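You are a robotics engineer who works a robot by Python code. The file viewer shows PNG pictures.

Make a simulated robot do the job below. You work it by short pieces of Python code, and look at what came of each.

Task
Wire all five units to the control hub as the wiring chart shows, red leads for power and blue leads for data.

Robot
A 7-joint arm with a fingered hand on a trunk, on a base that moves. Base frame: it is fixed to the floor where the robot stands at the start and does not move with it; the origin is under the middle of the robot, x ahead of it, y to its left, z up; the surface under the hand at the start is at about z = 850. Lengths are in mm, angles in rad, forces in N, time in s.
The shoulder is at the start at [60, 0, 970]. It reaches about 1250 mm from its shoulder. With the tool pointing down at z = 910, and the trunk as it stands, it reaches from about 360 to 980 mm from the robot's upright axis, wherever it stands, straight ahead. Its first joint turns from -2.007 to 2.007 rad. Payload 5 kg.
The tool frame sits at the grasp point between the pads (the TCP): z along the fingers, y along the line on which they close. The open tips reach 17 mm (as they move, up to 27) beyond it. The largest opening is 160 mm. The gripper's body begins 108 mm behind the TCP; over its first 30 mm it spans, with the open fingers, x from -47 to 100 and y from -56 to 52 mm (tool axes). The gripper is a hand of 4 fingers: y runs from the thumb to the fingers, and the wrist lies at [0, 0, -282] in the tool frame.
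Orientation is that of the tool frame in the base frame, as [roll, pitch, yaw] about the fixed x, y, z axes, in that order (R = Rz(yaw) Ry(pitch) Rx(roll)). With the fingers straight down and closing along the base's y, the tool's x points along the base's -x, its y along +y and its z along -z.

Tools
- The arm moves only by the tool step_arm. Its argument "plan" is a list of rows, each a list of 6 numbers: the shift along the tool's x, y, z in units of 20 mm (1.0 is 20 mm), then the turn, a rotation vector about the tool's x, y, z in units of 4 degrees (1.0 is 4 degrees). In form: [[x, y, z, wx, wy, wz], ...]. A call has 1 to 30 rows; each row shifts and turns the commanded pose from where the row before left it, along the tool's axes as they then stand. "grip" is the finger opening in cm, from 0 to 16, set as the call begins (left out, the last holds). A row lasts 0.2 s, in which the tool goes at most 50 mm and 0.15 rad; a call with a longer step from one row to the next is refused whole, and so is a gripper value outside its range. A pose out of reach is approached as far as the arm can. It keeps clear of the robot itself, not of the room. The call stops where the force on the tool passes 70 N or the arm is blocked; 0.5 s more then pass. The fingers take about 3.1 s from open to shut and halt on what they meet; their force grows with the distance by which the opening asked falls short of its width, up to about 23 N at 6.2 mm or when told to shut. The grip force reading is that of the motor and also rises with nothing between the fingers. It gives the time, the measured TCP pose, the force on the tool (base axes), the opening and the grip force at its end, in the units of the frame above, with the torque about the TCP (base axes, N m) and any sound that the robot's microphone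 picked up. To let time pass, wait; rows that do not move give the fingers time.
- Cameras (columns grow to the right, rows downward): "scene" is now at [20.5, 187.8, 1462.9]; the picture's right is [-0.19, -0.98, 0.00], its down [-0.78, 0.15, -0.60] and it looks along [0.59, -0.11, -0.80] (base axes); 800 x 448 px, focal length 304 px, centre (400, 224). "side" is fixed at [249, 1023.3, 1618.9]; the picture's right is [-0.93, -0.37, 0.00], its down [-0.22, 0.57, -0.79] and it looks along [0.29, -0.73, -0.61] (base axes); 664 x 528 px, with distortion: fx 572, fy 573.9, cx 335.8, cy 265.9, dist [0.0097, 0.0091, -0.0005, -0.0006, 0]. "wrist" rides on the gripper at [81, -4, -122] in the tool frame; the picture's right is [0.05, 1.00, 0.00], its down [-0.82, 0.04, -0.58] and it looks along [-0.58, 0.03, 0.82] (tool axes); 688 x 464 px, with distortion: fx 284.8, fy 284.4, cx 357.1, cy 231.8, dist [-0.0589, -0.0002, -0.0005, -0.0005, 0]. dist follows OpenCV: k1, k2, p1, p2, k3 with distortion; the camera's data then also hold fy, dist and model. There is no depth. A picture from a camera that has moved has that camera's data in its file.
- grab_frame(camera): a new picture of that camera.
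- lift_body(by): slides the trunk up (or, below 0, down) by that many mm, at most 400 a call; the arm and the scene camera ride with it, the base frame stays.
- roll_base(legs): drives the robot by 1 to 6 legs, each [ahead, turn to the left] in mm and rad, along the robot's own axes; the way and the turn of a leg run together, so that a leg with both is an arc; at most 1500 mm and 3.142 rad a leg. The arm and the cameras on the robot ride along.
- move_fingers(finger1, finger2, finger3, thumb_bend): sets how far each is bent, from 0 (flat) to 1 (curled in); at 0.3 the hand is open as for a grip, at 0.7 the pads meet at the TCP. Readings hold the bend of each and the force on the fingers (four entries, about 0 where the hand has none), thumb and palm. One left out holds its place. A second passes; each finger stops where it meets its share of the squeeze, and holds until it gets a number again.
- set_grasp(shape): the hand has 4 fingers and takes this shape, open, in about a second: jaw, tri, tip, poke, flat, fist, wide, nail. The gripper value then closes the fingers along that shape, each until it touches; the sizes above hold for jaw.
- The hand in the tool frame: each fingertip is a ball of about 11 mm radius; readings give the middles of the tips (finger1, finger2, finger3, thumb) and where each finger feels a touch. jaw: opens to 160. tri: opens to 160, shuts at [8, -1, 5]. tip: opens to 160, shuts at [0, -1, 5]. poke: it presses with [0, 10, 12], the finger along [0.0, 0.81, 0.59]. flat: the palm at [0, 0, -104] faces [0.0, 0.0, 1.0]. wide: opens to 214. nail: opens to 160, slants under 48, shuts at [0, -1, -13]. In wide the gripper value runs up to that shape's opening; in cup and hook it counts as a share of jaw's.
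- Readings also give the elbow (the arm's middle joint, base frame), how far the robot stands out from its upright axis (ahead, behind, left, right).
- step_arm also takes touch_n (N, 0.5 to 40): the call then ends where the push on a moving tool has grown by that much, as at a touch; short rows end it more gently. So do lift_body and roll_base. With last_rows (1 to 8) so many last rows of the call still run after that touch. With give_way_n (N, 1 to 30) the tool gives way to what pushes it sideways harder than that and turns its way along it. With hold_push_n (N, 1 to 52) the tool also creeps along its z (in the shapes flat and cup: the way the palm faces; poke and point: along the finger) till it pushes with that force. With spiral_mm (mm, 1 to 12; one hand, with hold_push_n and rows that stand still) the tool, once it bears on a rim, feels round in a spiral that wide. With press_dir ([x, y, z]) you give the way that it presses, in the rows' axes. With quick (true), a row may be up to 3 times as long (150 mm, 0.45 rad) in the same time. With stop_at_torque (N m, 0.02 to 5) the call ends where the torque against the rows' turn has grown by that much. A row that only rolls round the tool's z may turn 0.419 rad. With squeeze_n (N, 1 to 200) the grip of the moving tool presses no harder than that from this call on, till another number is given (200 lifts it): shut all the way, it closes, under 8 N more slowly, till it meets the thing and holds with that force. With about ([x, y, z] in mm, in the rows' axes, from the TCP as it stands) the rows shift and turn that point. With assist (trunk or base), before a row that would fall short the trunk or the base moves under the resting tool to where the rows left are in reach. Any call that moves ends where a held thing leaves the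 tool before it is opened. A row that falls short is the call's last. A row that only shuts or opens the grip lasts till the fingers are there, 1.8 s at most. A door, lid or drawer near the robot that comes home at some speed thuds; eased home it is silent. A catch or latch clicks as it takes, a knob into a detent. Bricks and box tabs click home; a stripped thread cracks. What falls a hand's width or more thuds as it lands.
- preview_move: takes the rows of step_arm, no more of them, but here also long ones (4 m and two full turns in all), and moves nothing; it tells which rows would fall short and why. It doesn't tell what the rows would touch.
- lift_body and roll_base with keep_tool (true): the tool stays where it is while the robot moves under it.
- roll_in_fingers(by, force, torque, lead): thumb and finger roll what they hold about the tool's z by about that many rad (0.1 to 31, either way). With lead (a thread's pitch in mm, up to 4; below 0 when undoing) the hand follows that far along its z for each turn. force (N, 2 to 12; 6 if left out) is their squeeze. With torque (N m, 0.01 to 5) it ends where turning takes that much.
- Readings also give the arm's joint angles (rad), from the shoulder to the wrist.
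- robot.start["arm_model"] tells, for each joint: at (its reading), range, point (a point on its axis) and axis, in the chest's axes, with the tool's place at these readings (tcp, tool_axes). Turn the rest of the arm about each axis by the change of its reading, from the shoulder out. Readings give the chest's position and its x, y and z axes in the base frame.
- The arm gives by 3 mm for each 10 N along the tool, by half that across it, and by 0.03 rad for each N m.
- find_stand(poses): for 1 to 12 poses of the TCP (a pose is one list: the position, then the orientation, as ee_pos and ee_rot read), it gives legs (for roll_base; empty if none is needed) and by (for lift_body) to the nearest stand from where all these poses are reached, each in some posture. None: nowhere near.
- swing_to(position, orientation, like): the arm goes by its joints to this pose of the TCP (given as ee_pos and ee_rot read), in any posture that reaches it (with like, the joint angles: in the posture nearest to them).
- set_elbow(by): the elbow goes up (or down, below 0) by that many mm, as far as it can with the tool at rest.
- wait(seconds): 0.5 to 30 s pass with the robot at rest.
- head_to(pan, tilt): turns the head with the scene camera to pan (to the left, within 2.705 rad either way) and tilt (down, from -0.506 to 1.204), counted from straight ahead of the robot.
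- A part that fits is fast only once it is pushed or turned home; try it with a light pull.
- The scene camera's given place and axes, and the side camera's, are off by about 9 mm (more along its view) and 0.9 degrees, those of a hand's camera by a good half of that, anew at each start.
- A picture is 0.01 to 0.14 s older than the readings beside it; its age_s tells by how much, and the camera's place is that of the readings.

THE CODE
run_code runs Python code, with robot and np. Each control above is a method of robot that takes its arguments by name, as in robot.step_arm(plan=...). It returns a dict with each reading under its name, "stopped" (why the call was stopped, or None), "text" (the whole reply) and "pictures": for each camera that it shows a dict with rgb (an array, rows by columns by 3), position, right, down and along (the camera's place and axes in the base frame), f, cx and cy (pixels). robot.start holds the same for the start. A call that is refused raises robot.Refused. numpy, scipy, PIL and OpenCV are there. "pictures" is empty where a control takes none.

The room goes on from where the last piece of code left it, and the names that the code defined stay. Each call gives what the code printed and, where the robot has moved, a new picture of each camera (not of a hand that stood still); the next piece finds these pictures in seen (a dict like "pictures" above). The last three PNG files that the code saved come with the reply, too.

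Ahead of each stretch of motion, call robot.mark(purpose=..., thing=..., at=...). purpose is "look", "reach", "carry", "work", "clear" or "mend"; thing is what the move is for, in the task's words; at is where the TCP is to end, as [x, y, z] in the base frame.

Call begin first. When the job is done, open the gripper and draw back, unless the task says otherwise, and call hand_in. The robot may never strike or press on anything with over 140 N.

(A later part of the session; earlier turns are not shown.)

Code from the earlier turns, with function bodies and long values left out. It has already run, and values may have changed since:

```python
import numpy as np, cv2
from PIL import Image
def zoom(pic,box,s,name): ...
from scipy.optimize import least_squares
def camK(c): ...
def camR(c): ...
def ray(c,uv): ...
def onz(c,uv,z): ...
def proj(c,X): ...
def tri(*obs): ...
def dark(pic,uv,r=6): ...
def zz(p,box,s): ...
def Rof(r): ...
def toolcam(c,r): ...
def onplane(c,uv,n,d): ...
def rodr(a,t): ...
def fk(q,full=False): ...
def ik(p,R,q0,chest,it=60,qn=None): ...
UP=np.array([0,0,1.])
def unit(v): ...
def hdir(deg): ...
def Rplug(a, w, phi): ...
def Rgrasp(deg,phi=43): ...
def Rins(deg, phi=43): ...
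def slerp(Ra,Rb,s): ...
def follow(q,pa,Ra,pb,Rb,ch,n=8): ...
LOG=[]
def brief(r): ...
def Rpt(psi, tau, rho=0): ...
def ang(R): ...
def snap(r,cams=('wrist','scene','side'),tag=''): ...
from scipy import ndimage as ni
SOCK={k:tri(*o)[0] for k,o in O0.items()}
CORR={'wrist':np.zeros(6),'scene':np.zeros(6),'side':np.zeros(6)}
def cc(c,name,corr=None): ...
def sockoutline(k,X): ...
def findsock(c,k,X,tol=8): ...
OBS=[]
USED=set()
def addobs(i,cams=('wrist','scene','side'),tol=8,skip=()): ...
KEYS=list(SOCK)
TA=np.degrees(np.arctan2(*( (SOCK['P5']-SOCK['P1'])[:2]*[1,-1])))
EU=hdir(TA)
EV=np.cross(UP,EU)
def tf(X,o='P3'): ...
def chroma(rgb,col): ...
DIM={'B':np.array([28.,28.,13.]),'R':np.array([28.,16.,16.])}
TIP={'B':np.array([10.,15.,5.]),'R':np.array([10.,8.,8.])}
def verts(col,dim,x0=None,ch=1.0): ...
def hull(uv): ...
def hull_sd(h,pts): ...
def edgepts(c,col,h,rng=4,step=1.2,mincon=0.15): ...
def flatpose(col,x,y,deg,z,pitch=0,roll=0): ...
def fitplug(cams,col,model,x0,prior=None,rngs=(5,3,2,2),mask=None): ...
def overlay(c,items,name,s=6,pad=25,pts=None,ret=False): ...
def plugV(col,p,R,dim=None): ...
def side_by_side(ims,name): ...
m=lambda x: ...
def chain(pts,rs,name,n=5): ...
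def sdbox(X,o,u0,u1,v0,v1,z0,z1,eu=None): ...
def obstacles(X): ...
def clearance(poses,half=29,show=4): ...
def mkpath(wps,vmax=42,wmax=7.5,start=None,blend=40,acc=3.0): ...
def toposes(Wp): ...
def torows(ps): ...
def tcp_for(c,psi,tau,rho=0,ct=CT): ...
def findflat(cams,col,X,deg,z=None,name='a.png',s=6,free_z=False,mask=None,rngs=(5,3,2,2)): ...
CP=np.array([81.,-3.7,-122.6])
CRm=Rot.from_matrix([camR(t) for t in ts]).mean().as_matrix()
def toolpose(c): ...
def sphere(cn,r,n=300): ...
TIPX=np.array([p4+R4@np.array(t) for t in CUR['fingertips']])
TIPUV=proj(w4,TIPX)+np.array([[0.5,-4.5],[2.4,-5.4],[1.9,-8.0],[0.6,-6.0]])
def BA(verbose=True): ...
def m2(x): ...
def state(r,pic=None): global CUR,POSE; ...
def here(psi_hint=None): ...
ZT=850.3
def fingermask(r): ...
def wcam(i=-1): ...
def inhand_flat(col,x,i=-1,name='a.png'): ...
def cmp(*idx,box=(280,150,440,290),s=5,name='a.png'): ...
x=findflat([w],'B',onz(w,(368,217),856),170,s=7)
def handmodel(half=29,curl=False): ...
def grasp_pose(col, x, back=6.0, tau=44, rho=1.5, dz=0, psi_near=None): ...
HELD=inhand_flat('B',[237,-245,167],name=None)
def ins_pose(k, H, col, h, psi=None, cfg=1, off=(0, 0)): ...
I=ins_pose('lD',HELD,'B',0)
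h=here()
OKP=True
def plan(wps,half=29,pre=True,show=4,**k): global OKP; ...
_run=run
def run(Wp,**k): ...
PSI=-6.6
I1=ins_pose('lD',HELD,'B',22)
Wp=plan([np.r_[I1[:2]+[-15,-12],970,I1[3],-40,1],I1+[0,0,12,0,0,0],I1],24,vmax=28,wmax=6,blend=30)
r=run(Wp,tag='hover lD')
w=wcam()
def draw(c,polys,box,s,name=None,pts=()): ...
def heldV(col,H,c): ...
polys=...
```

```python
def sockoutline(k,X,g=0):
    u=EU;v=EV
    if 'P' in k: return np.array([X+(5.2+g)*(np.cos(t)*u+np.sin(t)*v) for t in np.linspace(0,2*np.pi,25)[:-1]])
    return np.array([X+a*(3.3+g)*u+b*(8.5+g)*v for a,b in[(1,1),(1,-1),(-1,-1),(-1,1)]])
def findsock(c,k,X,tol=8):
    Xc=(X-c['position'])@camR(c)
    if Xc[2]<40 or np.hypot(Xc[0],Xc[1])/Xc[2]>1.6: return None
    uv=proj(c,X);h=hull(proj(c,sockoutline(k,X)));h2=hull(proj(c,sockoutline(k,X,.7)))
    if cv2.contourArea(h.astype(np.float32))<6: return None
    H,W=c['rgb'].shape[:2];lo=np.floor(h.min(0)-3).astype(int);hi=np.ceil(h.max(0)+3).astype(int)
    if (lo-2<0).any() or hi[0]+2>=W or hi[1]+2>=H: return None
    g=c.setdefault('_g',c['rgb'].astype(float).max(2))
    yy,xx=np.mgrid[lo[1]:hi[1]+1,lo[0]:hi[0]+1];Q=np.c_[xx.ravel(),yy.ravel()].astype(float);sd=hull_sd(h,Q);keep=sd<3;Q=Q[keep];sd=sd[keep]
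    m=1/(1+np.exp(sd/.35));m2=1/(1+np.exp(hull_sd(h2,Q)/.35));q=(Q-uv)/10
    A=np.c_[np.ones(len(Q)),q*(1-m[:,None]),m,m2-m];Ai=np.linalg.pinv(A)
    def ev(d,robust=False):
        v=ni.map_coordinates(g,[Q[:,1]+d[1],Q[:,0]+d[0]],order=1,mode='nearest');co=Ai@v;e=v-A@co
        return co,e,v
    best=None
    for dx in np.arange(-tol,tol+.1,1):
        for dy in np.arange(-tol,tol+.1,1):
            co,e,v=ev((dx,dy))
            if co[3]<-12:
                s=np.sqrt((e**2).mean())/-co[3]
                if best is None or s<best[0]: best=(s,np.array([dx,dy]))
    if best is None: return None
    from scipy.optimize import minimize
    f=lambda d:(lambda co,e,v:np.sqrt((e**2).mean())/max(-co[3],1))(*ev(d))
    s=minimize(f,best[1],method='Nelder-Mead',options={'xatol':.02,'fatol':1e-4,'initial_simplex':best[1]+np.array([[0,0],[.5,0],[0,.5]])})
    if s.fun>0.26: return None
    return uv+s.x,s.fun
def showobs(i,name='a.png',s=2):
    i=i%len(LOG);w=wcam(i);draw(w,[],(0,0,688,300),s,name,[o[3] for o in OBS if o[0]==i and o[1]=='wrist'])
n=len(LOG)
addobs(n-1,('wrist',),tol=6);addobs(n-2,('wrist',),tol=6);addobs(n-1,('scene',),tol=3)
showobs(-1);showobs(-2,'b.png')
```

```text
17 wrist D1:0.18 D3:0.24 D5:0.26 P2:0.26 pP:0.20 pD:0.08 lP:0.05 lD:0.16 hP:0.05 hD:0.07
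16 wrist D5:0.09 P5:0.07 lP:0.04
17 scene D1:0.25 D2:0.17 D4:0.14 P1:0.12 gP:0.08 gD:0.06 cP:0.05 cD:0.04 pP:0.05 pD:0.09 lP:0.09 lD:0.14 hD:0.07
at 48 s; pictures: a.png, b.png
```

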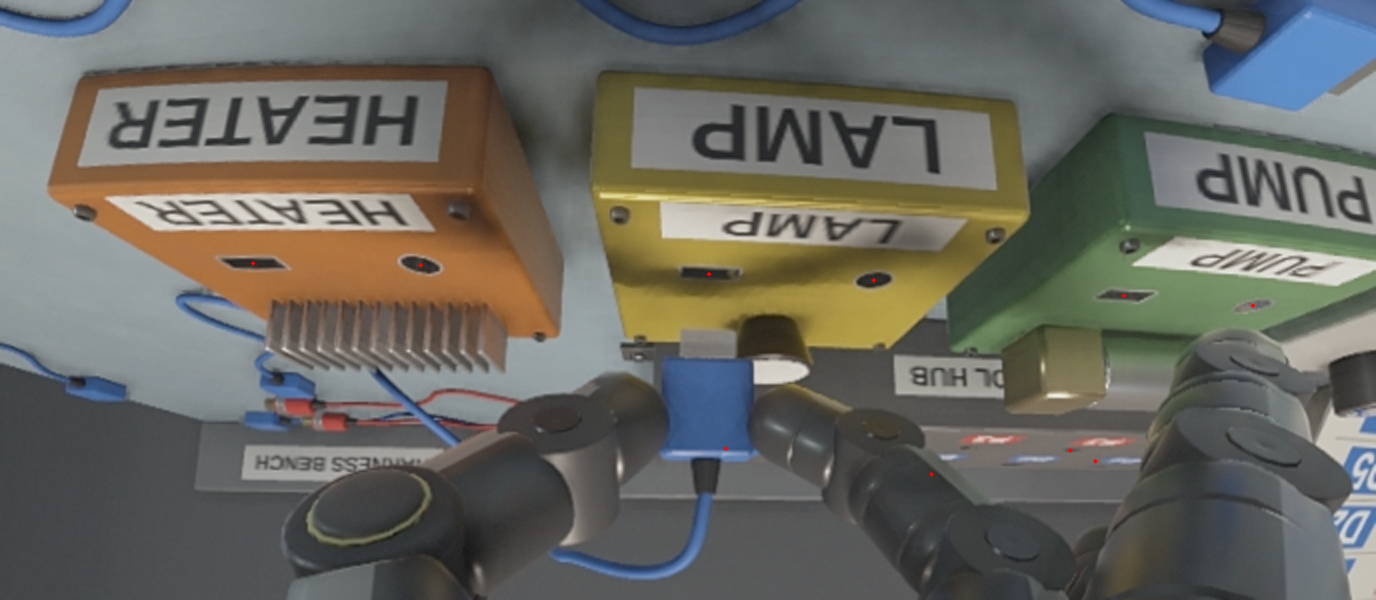

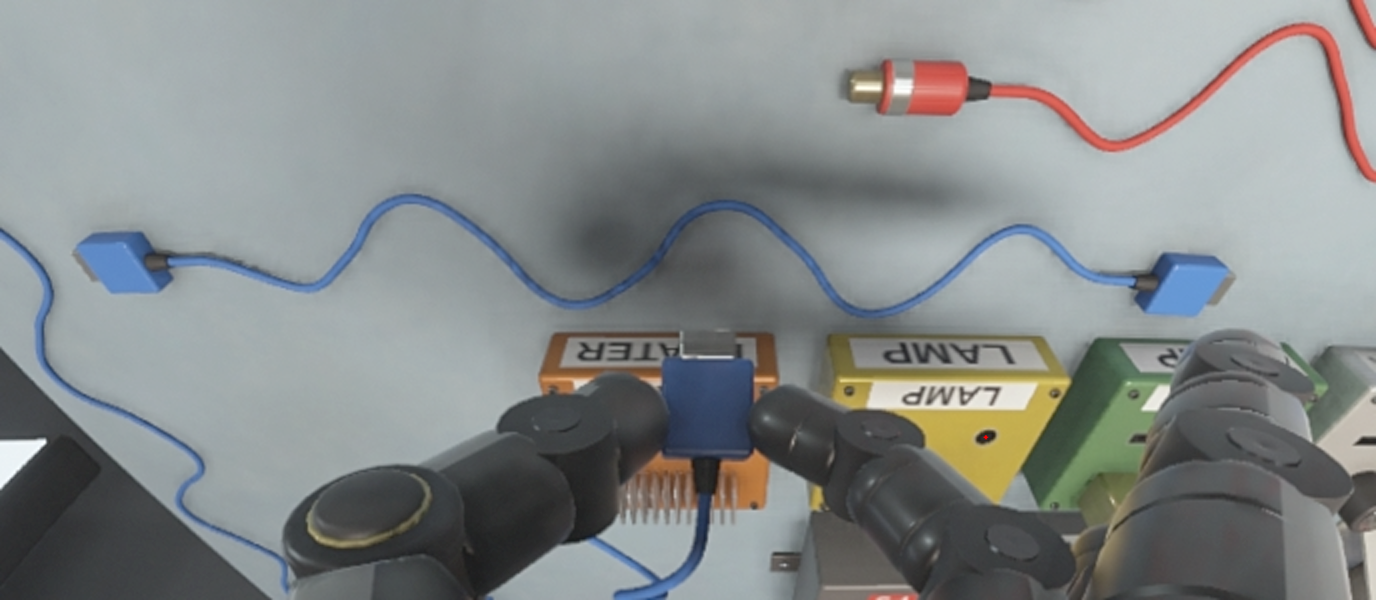

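```python
import inspect
OBS[:]=[o for o in OBS if not(o[0]==17 and (o[2][0] in 'DP' or o[2]=='pP'))]
OBS[:]=[o for o in OBS if not(o[0]==4 and o[2]=='D2')]
def BA(verbose=True):
    views=sorted({(o[0],o[1]) for o in OBS})
    G={v:[o for o in OBS if (o[0],o[1])==v] for v in views}
    def unpack(x):
        co={n:x[6*j:6*j+6] for j,n in enumerate(('wrist','scene','side'))}
        xy=x[18:58].reshape(20,2);zh,zu=x[58:60]
        X={k:np.r_[xy[j],zh if k[0] in'PD' else zu] for j,k in enumerate(KEYS)}
        return co,X,x[60:].reshape(-1,6)
    def res(x,split=False):
        co,X,dv=unpack(x);out=[];per={}
        for j,(i,n) in enumerate(views):
            os=G[(i,n)];c=cc(LOG[i][n],n,co[n]+dv[j])
            e=(proj(c,[X[o[2]] for o in os]).reshape(-1,2)-np.array([o[3] for o in os]));per[(i,n)]=(os,e);out.append(e.ravel()/0.2)
            out.append(dv[j]/(np.array([.8,.8,.8,2,2,2]) if n!='side' else .01))
        et=(proj(cc(LOG[4]['wrist'],'wrist',co['wrist']),TIPX)-TIPUV)
        out+= [et.ravel()/1.5,co['wrist']/[3,3,3,6,6,6],co['scene']/[5,5,7,10,10,10],co['side']/[5,5,7,10,10,10]]
        return (per,et) if split else np.concatenate(out)
    x0=np.r_[CORR['wrist'],CORR['scene'],CORR['side'],np.array([SOCK[k][:2] for k in KEYS]).ravel(),SOCK['P3'][2],SOCK['pP'][2],np.zeros(6*len(views))]
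    s=least_squares(res,x0,loss='soft_l1',f_scale=2,max_nfev=25)
    co,X,dv=unpack(s.x);CORR.update(co);SOCK.update(X)
    cov=np.linalg.pinv(s.jac.T@s.jac);sd=np.sqrt(np.diag(cov));per,et=res(s.x,True)
    for j,(v,(os,e)) in enumerate(per.items()):
        if verbose and (v[1]=='wrist' or verbose>1): print(v,len(os),'rms %.2f'%np.sqrt((e**2).mean()),dv[j],[(o[2],np.round(q,1).tolist()) for o,q in zip(os,e) if np.abs(q).max()>.7])
    print('corr',CORR,'sd',sd[:6],sd[18:20],sd[58:60],'tips',et.ravel(),'P3',SOCK['P3'],'lD',SOCK['lD'])
BA(2)
for k in KEYS: print(k,tf(SOCK[k]),end='; ')
```

```text
(0, 'scene') 20 rms 0.06 [ 0.    0.08  0.03 -0.24 -0.06 -0.25] []
(0, 'side') 20 rms 0.05 [ 0.  0.  0. -0.  0.  0.] []
(0, 'wrist') 9 rms 0.03 [-0.28  0.11 -0.4  -0.11 -0.15  0.03] []
(1, 'wrist') 8 rms 0.03 [-0.23  0.2  -0.32 -0.08 -0.26 -0.16] []
(2, 'scene') 20 rms 0.17 [-0.01 -0.09  0.44 -0.01  0.12  0.07] [('D4', [-0.9, 0.3])]
(2, 'wrist') 13 rms 0.06 [ 0.84  0.14  0.32 -0.44  0.01  0.12] []
(3, 'side') 20 rms 0.05 [-0. -0. -0.  0. -0.  0.] []
(4, 'scene') 18 rms 0.08 [-0.06 -0.02 -0.46 -0.01 -0.04  0.2 ] []
(16, 'wrist') 3 rms 0.07 [-0.16 -0.47  0.02  0.43  0.07 -0.73] []
(17, 'scene') 8 rms 0.09 [ 0.04 -0.05  0.01  0.2  -0.07 -0.01] []
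(17, 'wrist') 5 rms 0.10 [-0.04 -0.32  0.05  0.23  0.89  1.27] []
corr {'wrist': array([-0.47,  2.88, -0.37, -5.73,  2.23, -5.69]), 'scene': array([-1.01, -3.64,  1.9 , -1.45, -1.18,  0.29]), 'side': array([-1.2 , -4.98,  2.93, -7.2 ,  1.24,  3.25])} sd [0.52 0.55 0.67 2.48 2.14 1.71] [1.15 1.04] [0.81 0.81] tips [-0.63 -1.69 -1.25  0.33  0.44  1.21  1.14  1.02] P3 [640.94 105.23 911.34] lD [481.6  -44.74 887.44]
D1 [ 62.37 131.37 911.34]; D2 [ 62.16  65.63 911.34]; D3 [ 61.9   -0.5  911.34]; D4 [ 61.87 -66.32 911.34]; D5 [  61.71 -132.07  911.34]; P1 [  0.31 131.7  911.34]; P2 [  0.09  65.88 911.34]; P3 [  0.     0.   911.34]; P4 [ -0.09 -65.83 911.34]; P5 [  -0.25 -131.75  911.34]; gP [-149.93  295.73  887.44]; gD [-149.96  245.69  887.44]; cP [-150.26  161.09  887.44]; cD [-150.33  111.1   887.44]; pP [-150.56   26.38  887.44]; pD [-150.59  -23.54  887.44]; lP [-150.96 -108.29  887.44]; lD [-150.78 -158.57  887.44]; hP [-151.06 -243.25  887.44]; hD [-151.25 -293.26  887.44];
at 48 s; pictures: none, as the robot has not moved
```

```python
TA=-3.32;EU=hdir(TA);EV=np.cross(UP,EU)
DIM['B']=np.array([26.3,25.9,12.6]);TIP['B']=np.array([9.,15.4,5.])
def camtool():
    # corrected wrist camera in the tool frame
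    c=dict(LOG[0]['wrist']);c={k:v for k,v in c.items() if not k.startswith('_')}
    c['position']=CP;c['right'],c['down'],c['along']=CRm.T;return cc(c,'wrist')
def tcam(i):
    c=camtool();c['rgb']=LOG[i]['wrist']['rgb'];return c
def tmask(r):
    def m(c,e):
        ok=np.ones(len(e),bool)
        if len(e)==0: return ok
        for t,rad in((r['fingertips'][1],12.),(r['fingertips'][3],14.)):
            ok&=hull_sd(hull(proj(c,sphere(t,rad,200))),e)>1
        return ok
    return m
def held_at_grasp(col,i,x,depth,name='a.png'):
    # plug still flat on the bench, which lies 'depth' under the TCP
    p,R=toolpose(LOG[i]['wrist']);c=tcam(i)
    def m(v):
        pp,Rp=flatpose(col,v[0],v[1],v[2],-depth+DIM[col][2]/2);return R.T@pp,R.T@Rp,DIM[col]
    v,E,e=fitplug([c],col,m,[x[0]-p[0],x[1]-p[1],x[2]],mask=tmask(LOG[i]['r']))
    H=m(v)[:2];print('held',H[0],'axis',H[1][:,0],'w',H[1][:,1],'err %.2f'%e,len(E[0]),'pose-depth %.1f'%(p[2]-ZT))
    if name: overlay(c,plugV(col,*H),name,6,14,E[0])
    return H
def locate(i=-1,keys=None,tol=5,thr=.17,name=None,add=False):
    i=i%len(LOG);w=wcam(i);F={}
    for k in (keys or KEYS):
        if k in USED: continue
        f=findsock(w,k,SOCK[k],tol)
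        if f is not None and f[1]<thr and cv2.contourArea(proj(w,sockoutline(k,SOCK[k])).astype(np.float32))>12: F[k]=f
    raw=LOG[i]['wrist']
    def res(x):
        c=cc(raw,'wrist',CORR['wrist']+x)
        return np.r_[np.concatenate([(proj(c,SOCK[k])-f[0])/max(.15,f[1]*2.5) for k,f in F.items()]) if F else [],x/[1,1,1,2.5,2.5,2.5]]
    s=least_squares(res,np.zeros(6),loss='soft_l1',f_scale=1.5);c=cc(raw,'wrist',CORR['wrist']+s.x);ct=camtool()
    R=camR(c)@camR(ct).T;p=c['position']-R@ct['position']
    print('locate',s.x,{k:(round(f[1],2),np.round(proj(c,SOCK[k])-f[0],1).tolist()) for k,f in F.items()})
    if add:
        OBS[:]=[o for o in OBS if not(o[0]==i and o[1]=='wrist')]+[(i,'wrist',k,f[0]) for k,f in F.items()]
    c['raw']=raw
    return p,R,c
def tiperr(k,H,col,p,R):
    a=R@H[1][:,0];t=p+R@H[0]+a*(DIM[col][0]/2+TIP[col][0])-SOCK[k];w=R@H[1][:,1]
    yaw=(np.degrees(np.arctan2(-w@EU,w@EV))+90)%180-90
    print('tip rel. socket (u,v,h)',np.array([t@EU,t@EV,t[2]]),'lean u,v',np.degrees([a@EU,a@EV]),'yaw %.1f'%yaw);return np.array([t@EU,t@EV,t[2]])
def setpose(p,R):
    global POSE;POSE=(p,R)
print([(j,d['tag']) for j,d in enumerate(LOG)])
HELD=held_at_grasp('B',13,[238,-247,167],19.4)
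p,R,c=locate(17,['lD','lP','hP','hD','pD']);tiperr('lD',HELD,'B',p,R);setpose(p,R)
I2=ins_pose('lD',HELD,'B',4);print(here(),I2)
Wp=plan([I2+[0,0,5,0,0,0],I2],24,vmax=8,wmax=2,blend=4)
r=run(Wp,tag='over lD')
p,R,c=locate(-1,['lD','lP','hP','hD','pD']);tiperr('lD',HELD,'B',p,R);setpose(p,R)
def showins(k,H,col,p,R,c,name='a.png',box=(300,125,420,245),s=8):
    polys=[(hull(proj(c,V)),(255,255,0)) for V in plugV(col,p+R@H[0],R@H[1])]+[(proj(c,sockoutline(k,SOCK[k])),(0,255,0))]
    side_by_side([draw(c,polys,box,s),draw(c,[],box,s)],name)
showins('lD',HELD,'B',p,R,c,s=6)
```

```text
[(0, 'start'), (1, 'start2'), (2, 'rolled'), (3, 'above B3b'), (4, 'hover B3b'), (5, 'near B3b'), (6, 'before pinch'), (7, 'pinched'), (8, 'lifted'), (9, 'firm'), (10, 'nail36'), (11, 'tip34'), (12, 'down'), (13, 'pinched'), (14, 'lifted'), (15, 'spares'), (16, 'hover lD'), (17, 'hover lD')]
held [-2.32 -1.78 15.84] axis [ 0.72 -0.03  0.69] w [-0.01 -1.   -0.04] err 0.13 100 pose-depth 18.8
locate [-0.1  -0.3   0.05  0.19  1.06  1.35] {'lD': (np.float64(0.16), [0.1, -0.2]), 'lP': (np.float64(0.05), [-0.1, 0.0]), 'hP': (np.float64(0.05), [0.0, 0.0]), 'hD': (np.float64(0.06), [0.0, -0.0]), 'pD': (np.float64(0.08), [0.1, 0.0])}
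tip rel. socket (u,v,h) [-1.53 -0.36 19.79] lean u,v [-0.07  0.17] yaw 0.2
[467.07 -43.26 938.7   -1.62 -46.3    2.  ] [468.59 -42.85 922.89  -1.83 -46.36   1.83]
clear: unit l/nail 16.2@5, unit p/f1 16.9@5, unit l/thumb 18.9@5, unit l/f2 21.0@5
5 rows; every row is in reach
t 49.4 stop None pos [469.9 -41.7 920.7] psi/tau/roll [ -1.6 -46.3   2. ] F [-0.7  0.1  0. ] open 131.5 gf 4.7
  bend [0.06, 0.65, 0.07, 0.64] ff [0.1, 4.5, 0.0, 0.0, 4.8, 0.0] tips [-0.3, 20.4, 6.3] [0.2, -22.6, 3.2] q [ 0.13 -0.13  0.02  2.18  0.29  0.3  -1.88]
  miss [ 0.84 -0.01 -1.62  0.22  0.15  0.14]
locate [ 0.57  1.24 -0.14 -1.04  0.31  1.13] {'lP': (np.float64(0.05), [-0.1, 0.0]), 'hP': (np.float64(0.05), [0.1, -0.0]), 'hD': (np.float64(0.07), [-0.1, 0.0]), 'pD': (np.float64(0.1), [0.1, 0.0])}
tip rel. socket (u,v,h) [0.82 0.84 3.75] lean u,v [-0.1  0.2] yaw 0.2
at 49 s; pictures: scene, wrist, side, a.png
```

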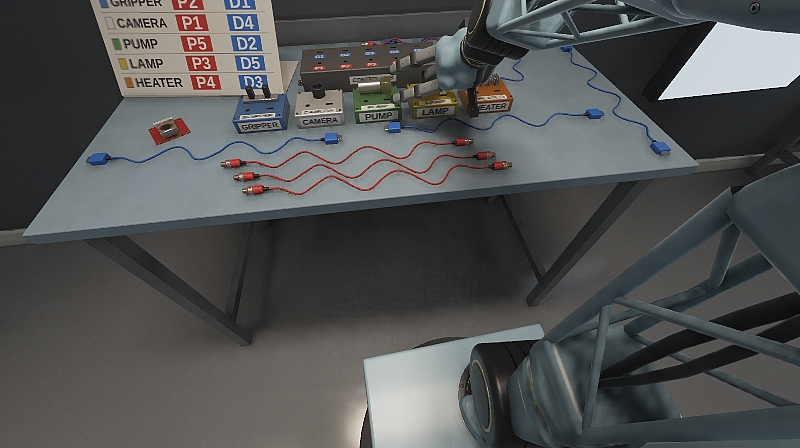

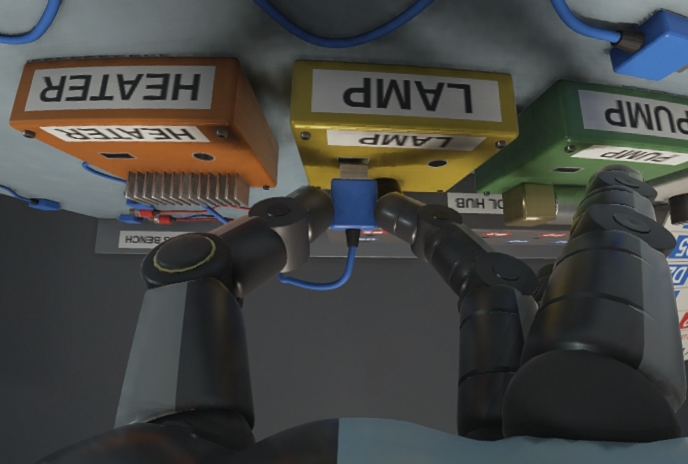

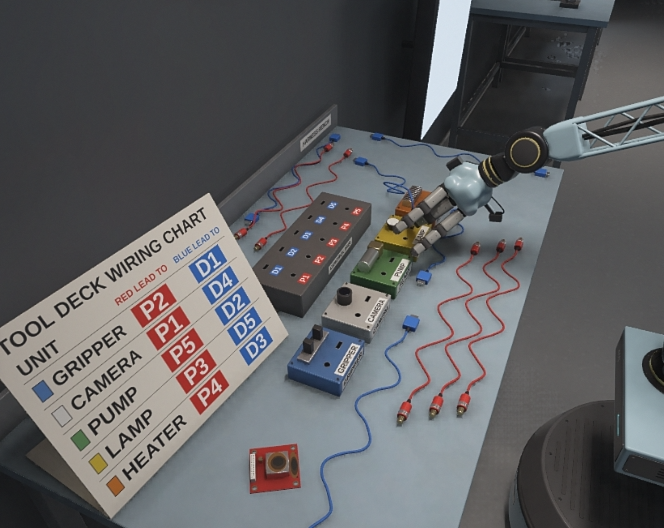

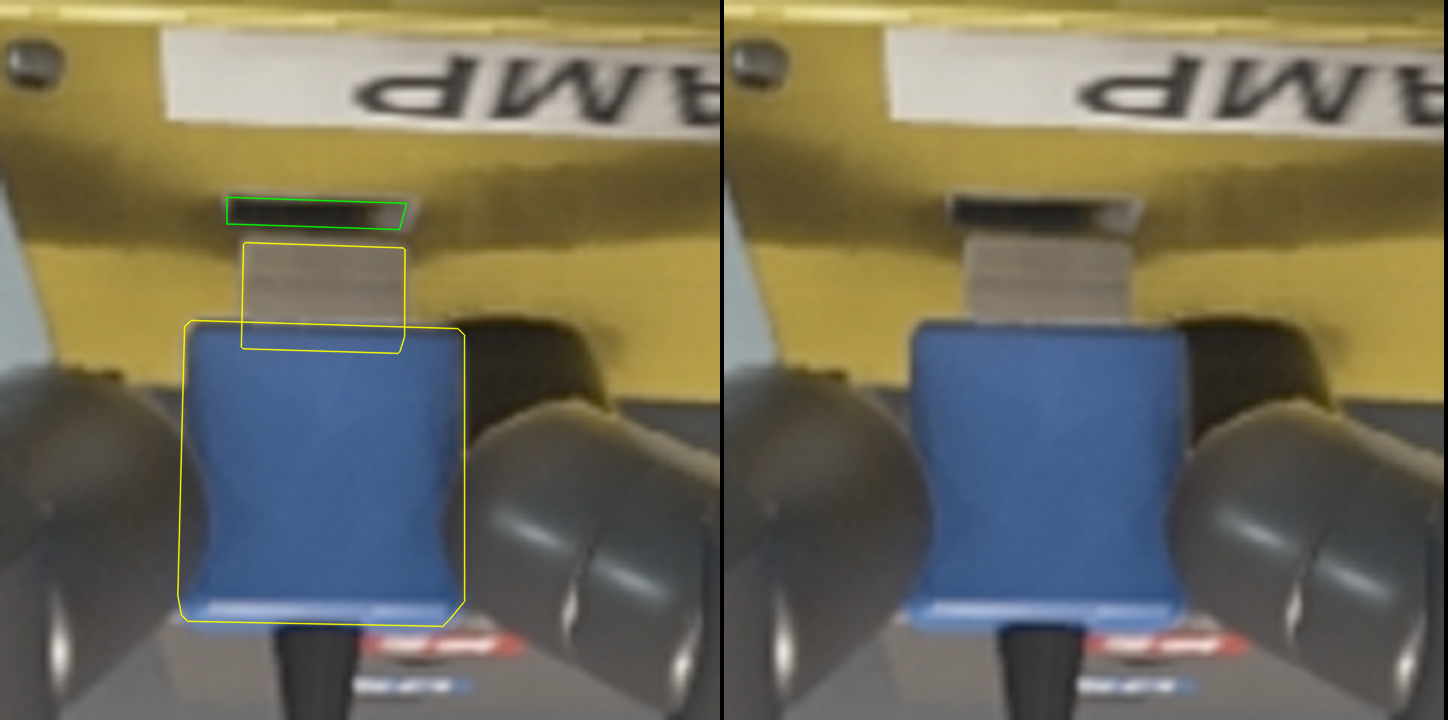

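```python
robot.mark(purpose='work',thing='blue lead into lamp',at=ins_pose('lD',HELD,'B',-9)[:3].round().tolist())
h=here();keep=lambda I:np.r_[I[:3],h[3:]]
def shift(du=0,dv=0,dz=0,base=None):
    b=here() if base is None else base
    return b+np.r_[du*EU+dv*EV+dz*UP,0,0,0]
Wp=np.array([h]+[shift(-.8,-.7,-z) for z in np.arange(.75,14,1.25)])
r=run(Wp,tag='in lD',touch_n=3);print(r.get('touch'),r['text'].split('\n')[-1])
p,R,c=locate(-1,['lP','hP','hD','pD']);tiperr('lD',HELD,'B',p,R);setpose(p,R)
showins('lD',HELD,'B',p,R,c,s=6)
```

```text
t 50.9 stop stopped in row 6: the held thing left the tool; the commanded pose is now the measured one pos [467.6 -43.9 917.5] psi/tau/roll [ -1.6 -46.3   2. ] F [ 0.4 -0.1 -0.4] open 133.1 gf 0.0
  bend [0.0, 0.7, 0.02, 0.65] ff [0.0, 0.1, 0.0, 0.0, 0.1, 0.0] tips [-0.4, 12.1, 3.5] [0.3, -17.6, 1.8] q [ 0.12 -0.13  0.01  2.19  0.31  0.29 -1.9 ]
  miss [ 0.09 -0.91  8.59 -0.02  0.01 -0.05]
None stopped in row 6: the held thing left the tool; the commanded pose is now the measured one
locate [-0.47 -0.01 -0.8   0.11  1.04  0.57] {'lP': (np.float64(0.05), [-0.0, -0.0]), 'hP': (np.float64(0.05), [-0.0, -0.0]), 'hD': (np.float64(0.07), [0.1, 0.1]), 'pD': (np.float64(0.08), [0.0, 0.1])}
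tip rel. socket (u,v,h) [-0.61 -1.13 -0.83] lean u,v [-0.11  0.19] yaw 0.3
at 51 s; pictures: scene, wrist, side, a.png
```

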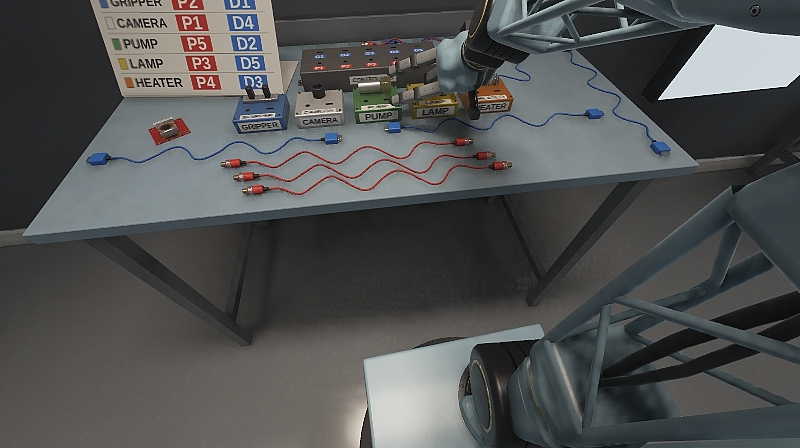

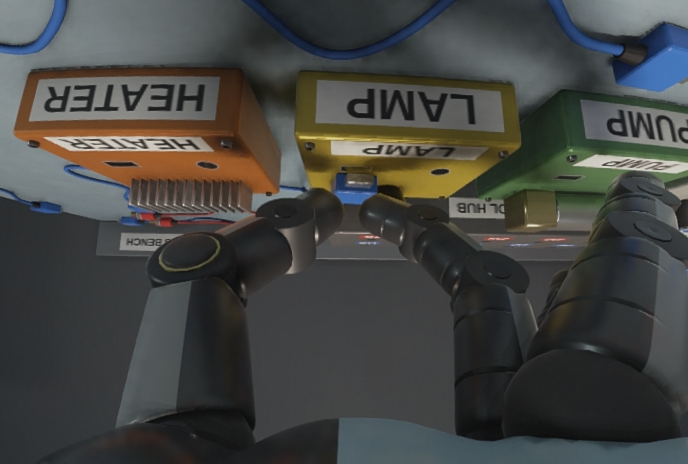

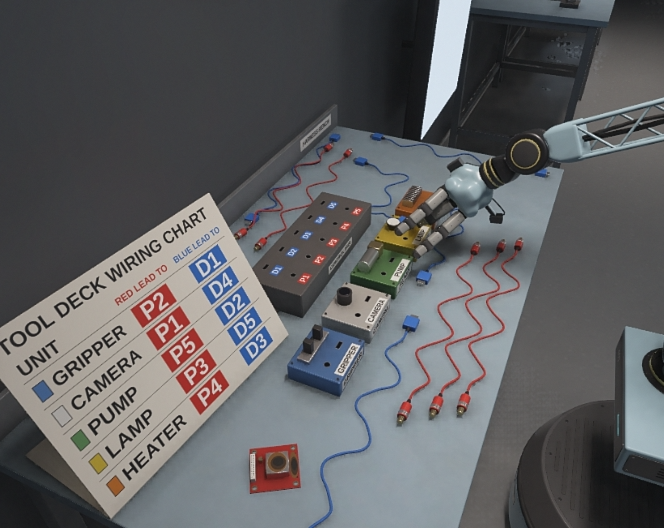

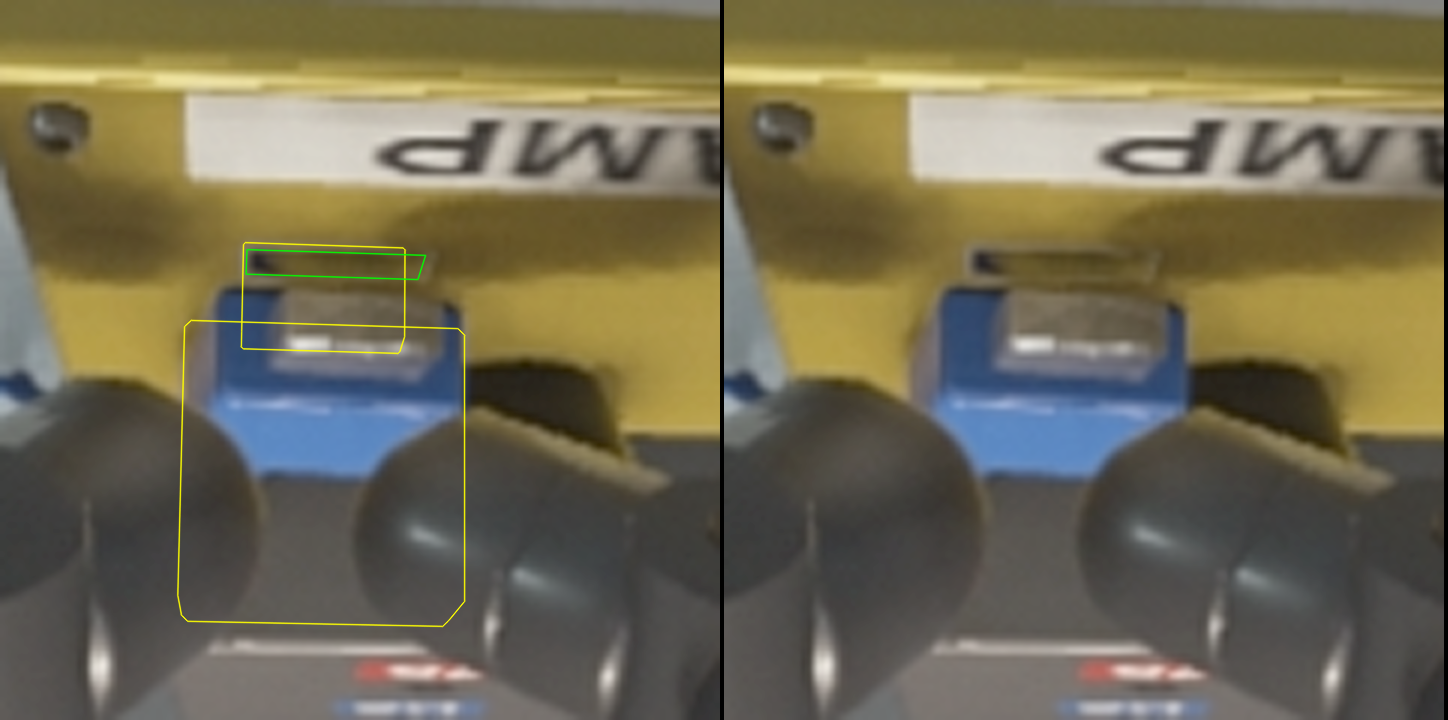

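```python
d=snap(CUR,tag='after pop')
zoom(d['side'],(340,160,470,290),8,'a.png')
zoom(d['wrist'],(270,120,450,240),7,'b.png')
# heights of the features on the units
w2=wcam(2);s0=cc(LOG[0]['side'],'side');c0=cc(LOG[0]['scene'],'scene');w17=wcam(17)
X=tri((w2,zz((1067,651),(170,20),6)),(s0,zz((692,451),(220,110),4)),(c0,zz((1172,420),(250,120),6)),(w17,zz((772,686),(290,100),8)));print('lamp head',X,tf(X[0],'lP'))
print(np.linalg.norm(onz(w2,zz((990,651),(170,20),6),X[0][2])-onz(w2,zz((1144,651),(170,20),6),X[0][2])))
X=tri((wcam(0),zz((1311,148),(280,0),4)),(s0,zz((498,727),(220,110),4)),(c0,zz((524,475),(250,120),6)));print('lens',X,tf(X[0],'cP'))
print(np.linalg.norm(onz(wcam(0),zz((1259,150),(280,0),4),X[0][2])-onz(wcam(0),zz((1363,146),(280,0),4),X[0][2])))
```

```text
lamp head (array([521.54, -22.07, 904.4 ]), [1.5, 1.6, 0.7, 1.1]) [ 38.87 -25.32 904.4 ]
30.443813013406793
lens (array([536.93, 246.16, 910.51]), [0.2, 0.3, 0.4]) [ 38.66 -26.04 910.51]
29.54178317231684
at 51 s; pictures: a.png, b.png
```

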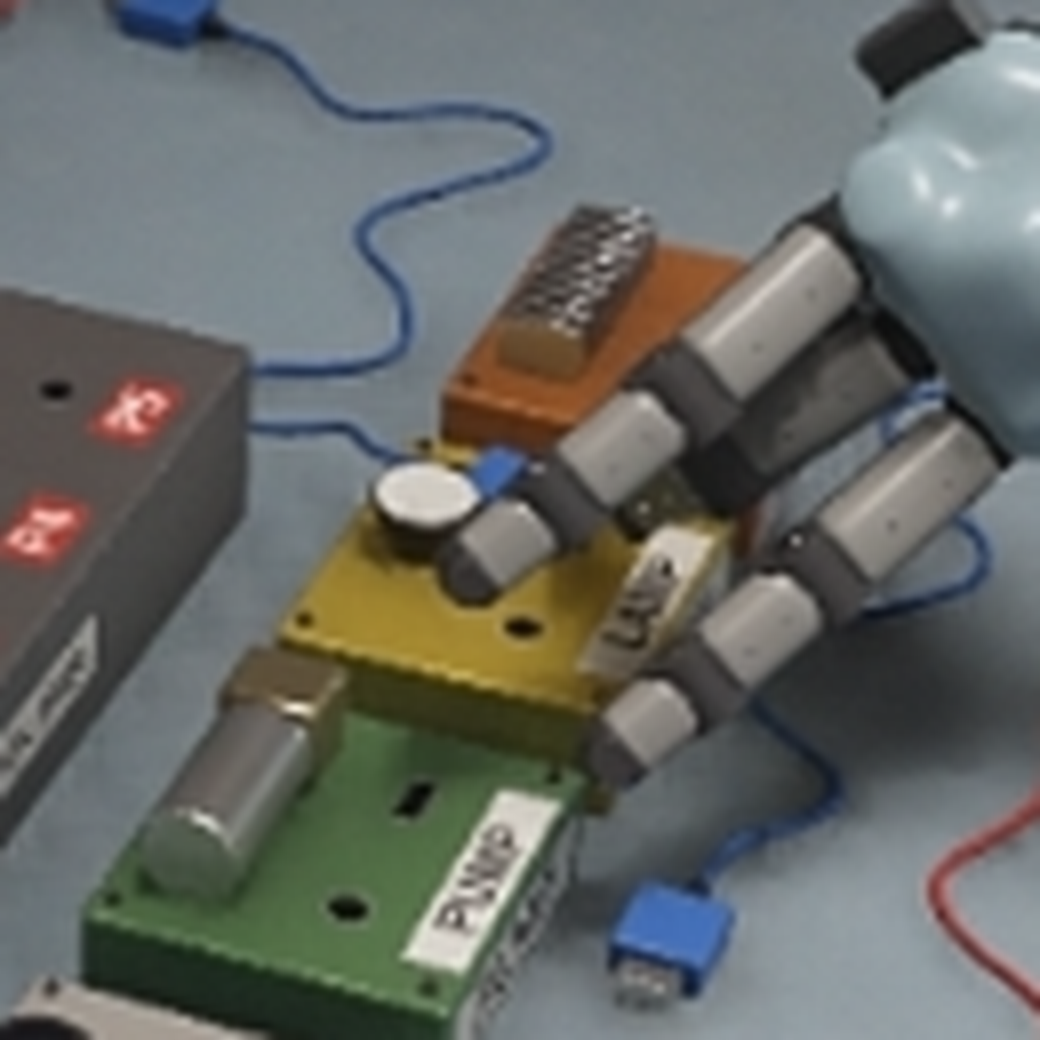

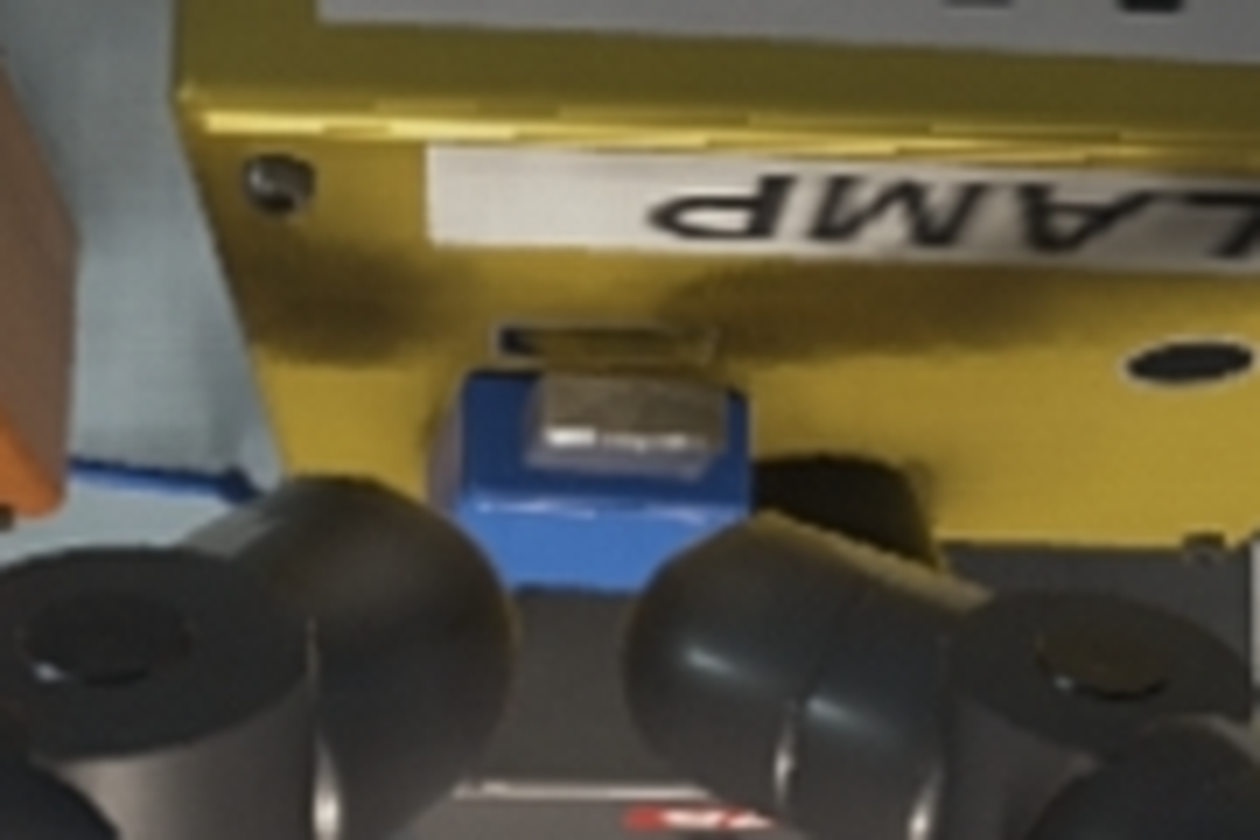

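```python
HEAD=np.array([521.5,-22.1,904.4]);LENS=np.array([536.9,246.2,910.5])
def obstacles(X):
    o={'table':sdbox(X,SOCK['P3'],-425,262,-680,690,ZT-30,ZT),'hub':sdbox(X,SOCK['P3'],-43,86,-180,181,ZT,SOCK['P3'][2]-.5),
       'board':sdbox(X,SOCK['P3'],255,280,-680,690,ZT,ZT+72),'wall':sdbox(X,SOCK['P3'],275,400,-2000,2000,0,3000)}
    for u in'gcplh':
        z=SOCK[u+'P'][2]-.5;o['unit '+u]=sdbox(X,SOCK[u+'P'],-38,62,-81,31,ZT,z)
        if u in'gph': o['feat '+u]=sdbox(X,SOCK[u+'P'],25,53,-63,13,z,z+{'g':30,'p':26,'h':20}[u])
    for n,C in(('head',HEAD),('lens',LENS)):
        a=np.c_[np.linalg.norm(X[:,:2]-C[:2],axis=1)-15,X[:,2]-C[2]];o[n]=np.linalg.norm(np.maximum(a,0),axis=1)+np.minimum(a.max(1),0)
    eu=hdir(-11);d=X-[617,338,850];u=d@eu;v=d@np.cross(UP,eu);z=d[:,2]
    o['chart']=np.max([-v,v-425,(-u*264+z*147)/302,u-200,z-268],axis=0)
    for k in USED:
        o['plug '+k]=sdbox(X,SOCK[k],*((-8,8,-8,8) if 'P' in k else(-6.3,6.3,-13,13)),SOCK[k][2],SOCK[k][2]+28)
    return o
ZU=886.9
Xp=SOCK['lD']+18*EU
hov=tcp_for(np.r_[Xp[:2]-8*EU[:2],ZU+15+45],-12,44,1.5)
robot.mark(purpose='mend',thing='blue lead',at=(hov[:3]-[0,0,45]).round().tolist())
h=here()
Wp=plan([h+[-3,0,28,0,5,0],np.r_[(h[:2]+hov[:2])/2,965,-7,5,1.5],hov],30,vmax=30,wmax=7,blend=25)
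r=run(Wp,tag='hover fallen',grip=3.5)
w=wcam();x=findflat([w],'B',Xp,170,z=ZU+6.3,s=7);print(tf(np.r_[x[:2],0],'lD'),r['fingertips'])
```

```text
clear: unit l/nail 11.9@0, unit p/f1 13.7@0, unit l/thumb 14.3@0, unit l/f2 17.0@0
16 rows; would fall short: row 14, 15 (row 14: joint 6 at its end (1 is at the shoulder); short by 3.0 mm and 0.105 rad; the last pose is in reach with the trunk moved by 150.0 mm; with assist the robot looks for a place from which the rows are in reach)
Traceback (most recent call last):
  File "code41", line 22, in <module>
    r=run(Wp,tag='hover fallen',grip=3.5)
  File "code34", line 12, in run
    if not OKP: raise RuntimeError('preview not clean')
                ^^^^^^^^^^^^^^^^^^^^^^^^^^^^^^^^^^^^^^^
RuntimeError: preview not clean
at 51 s; pictures: scene, wrist, side
```

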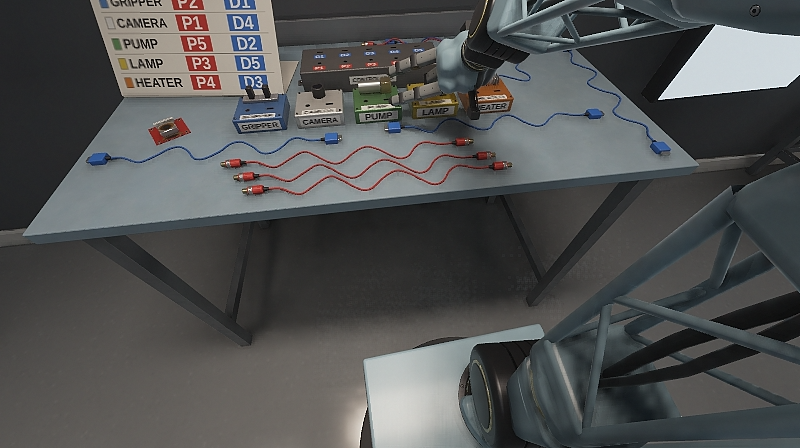

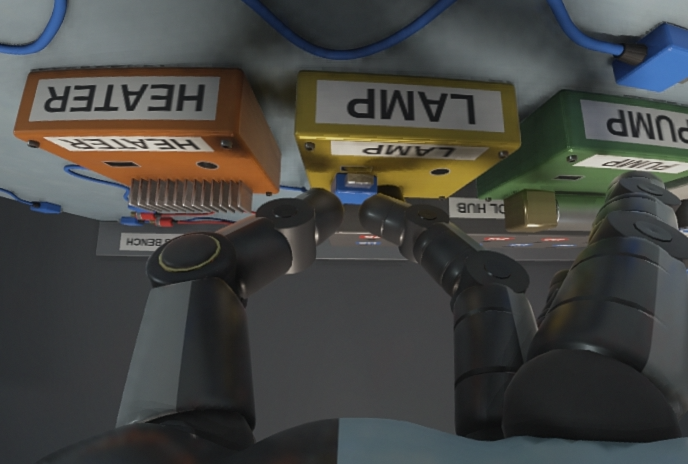

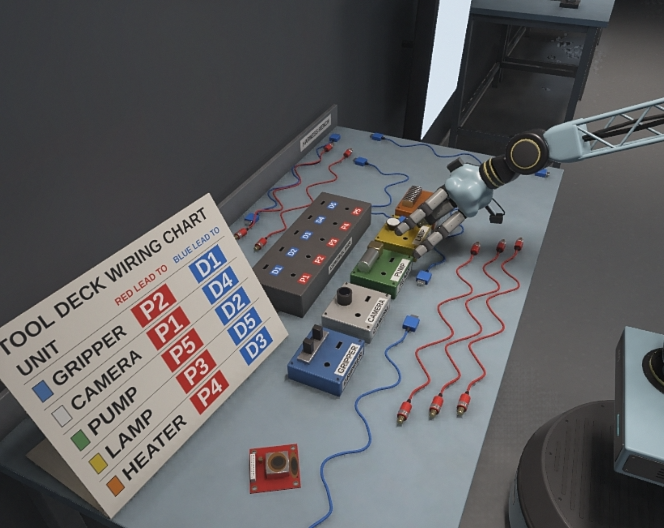

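```python
def simq(Wp,q=None,ch=None):
    q=np.array(CUR['joint angles']) if q is None else q;ch=np.array(CUR['chest position']) if ch is None else ch
    Q=[];E=[]
    for p,R in toposes(Wp):
        q,e=ik(p,R,q,ch,it=25);Q.append(q);E.append(e)
    return np.array(Q),np.array(E)
def head_pose(psi,C=None,back=11.5,dz=6.3,tau=44,rho=0):
    C=HEAD if C is None else C
    a=hdir(psi+182) if tau>0 else hdir(psi-2)
    return tcp_for(C+dz*UP-back*a,psi,tau,rho)
for psi in(-180,-150,-120,-90,-45,-20,0,20,45,70,90):
    print(psi,end=' ');clearance(toposes([head_pose(psi)]),28,4)
for dz in(0,60,100,140):
    ch=np.array(CUR['chest position'])+[0,0,dz];print('trunk',dz)
    Q,E=simq(np.array([here()]*3),ch=ch);q=Q[-1];print(' ins lD',q)
    for psi in(-170,0,25,50,87):
        Q,E=simq(mkpath([head_pose(psi)],vmax=60,wmax=15),q,ch);print('  head',psi,Q[-1],'%.3f'%E.max())
```

```text
-180 clear: head/thumb 3.7@0, unit h/f3 4.9@0, head/f2 5.4@0, unit l/nail 8.7@0
-150 clear: feat h/f3 -5.4@0, head/thumb 3.7@0, head/f2 5.4@0, unit h/f3 6.3@0
-120 clear: head/thumb 3.7@0, head/f2 5.4@0, unit l/nail 8.7@0, unit l/thumb 11.5@0
-90 clear: hub/f3 -18.7@0, head/thumb 3.7@0, head/f2 5.4@0, unit l/nail 8.7@0
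-45 clear: hub/f3 -19.0@0, head/thumb 3.7@0, head/f2 5.4@0, unit l/nail 8.7@0
-20 clear: hub/f3 -19.0@0, head/thumb 3.7@0, head/f2 5.4@0, unit l/nail 8.7@0
0 clear: hub/f3 3.4@0, head/thumb 3.7@0, head/f2 5.4@0, unit l/nail 8.7@0
20 clear: feat p/f3 -17.4@0, head/thumb 3.7@0, unit p/f3 4.9@0, head/f2 5.4@0
45 clear: head/thumb 3.7@0, unit p/f3 4.9@0, feat p/f3 5.3@0, head/f2 5.4@0
70 clear: head/thumb 3.7@0, head/f2 5.4@0, hub/thumb 8.5@0, unit l/f2 12.0@0
90 clear: head/thumb 3.7@0, head/f2 5.4@0, unit l/nail 11.1@0, unit l/thumb 11.8@0
trunk 0
 ins lD [ 0.12 -0.13  0.01  2.19  0.31  0.29 -1.9 ]
  head -170 [ 0.5  -0.04  0.36  2.08  0.59  0.41  0.8 ] 0.000
  head 0 [ 0.09  0.48  0.13  0.97 -0.08  2.01 -1.56] 0.651
  head 25 [-0.54  0.72 -0.82  0.97  0.01  2.01 -2.28] 0.364
  head 50 [-0.16  0.67  0.03  1.07 -0.52  1.99 -2.32] 0.000
  head 87 [-0.27  0.42  0.    1.48 -0.72  1.55 -2.68] 0.000
trunk 60
 ins lD [ 0.   -0.07 -0.1   2.28  0.53  0.15 -2.13]
  head -170 [0.47 0.02 0.34 2.16 0.77 0.29 0.59] 0.000
  head 0 [-0.09  0.61 -0.21  0.97  0.06  2.01 -1.67] 0.486
  head 25 [-0.37  0.77 -0.53  0.98 -0.06  2.01 -2.17] 0.207
  head 50 [-0.19  0.69 -0.02  1.17 -0.48  1.88 -2.28] 0.000
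  head 87 [-0.33  0.46 -0.08  1.56 -0.69  1.44 -2.62] 0.000
trunk 100
 ins lD [-0.36 -0.02 -0.46  2.33  1.17  0.08 -2.77]
  head -170 [ 0.09  0.07 -0.04  2.21  1.08  0.24  0.28] 0.000
  head 0 [ 0.06  0.72  0.09  0.98 -0.07  2.01 -1.56] 0.321
  head 25 [-0.25  0.85 -0.35  1.01 -0.1   2.   -2.1 ] 0.000
  head 50 [-0.39  0.74 -0.38  1.22 -0.3   1.76 -2.39] 0.000
  head 87 [-0.57  0.52 -0.42  1.6  -0.56  1.31 -2.68] 0.000
trunk 140
 ins lD [-0.76  0.07 -0.89  2.37 -1.08 -0.16 -0.51]
  head -170 [ 0.1   0.13 -0.03  2.25  1.48  0.22 -0.13] 0.000
  head 0 [-0.25  0.92 -0.59  1.04 -2.86 -2.01  1.28] 0.048
  head 25 [-0.51  1.04 -1.    1.06 -2.86 -1.96  0.74] 0.000
  head 50 [-0.76  1.09 -1.25  1.26 -2.86 -1.7   0.31] 0.000
  head 87 [-1.08  1.04 -1.41  1.64 -2.86 -1.16 -0.18] 0.000
at 51 s; pictures: none, as the robot has not moved
```

```python
hov=tcp_for(np.r_[Xp[:2]-8*EU[:2],ZU+15+35],-12,18,0)
h=here()
Wp=plan([h+[-3,0,22,0,5,0],np.r_[(h[:2]+hov[:2])/2,950,-7,-8,1],hov],30,vmax=30,wmax=7,blend=25)
r=run(Wp,tag='hover fallen',grip=3.5)
w=wcam();x=findflat([w],'B',Xp,170,z=ZU+6.3,s=7);print(tf(np.r_[x[:2],0],'lD'),r['fingertips'])
```

```text
clear: unit l/nail 11.9@0, unit p/f1 13.7@0, unit l/thumb 14.3@0, unit l/f2 17.0@0
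12 rows; every row is in reach
t 54.0 stop None pos [493.4 -44.5 939.4] psi/tau/roll [-11.9  18.   -0.1] F [-0.3  0.   0. ] open 34.9 gf 0.1
  bend [0.01, 0.61, 0.02, 0.61] ff [0.0, 0.0, 0.0, 0.1, 0.0, 0.1] tips [-0.3, 27.7, 6.0] [0.7, -30.0, 4.0] q [ 0.15  0.45  0.1   1.24  0.    1.76 -1.42]
  miss [ 0.75 -0.99 -1.36  0.16  0.1  -0.16]
plug [503.03 -47.46 167.8 ] err 0.16 [131]
[21.55 -1.47  0.  ] [[30.7, 124.7, -15.6], [-0.3, 27.7, 6.0], [-30.5, 122.9, -13.0], [0.7, -30.0, 4.0]]
at 54 s; pictures: scene, wrist, side, a.png
```

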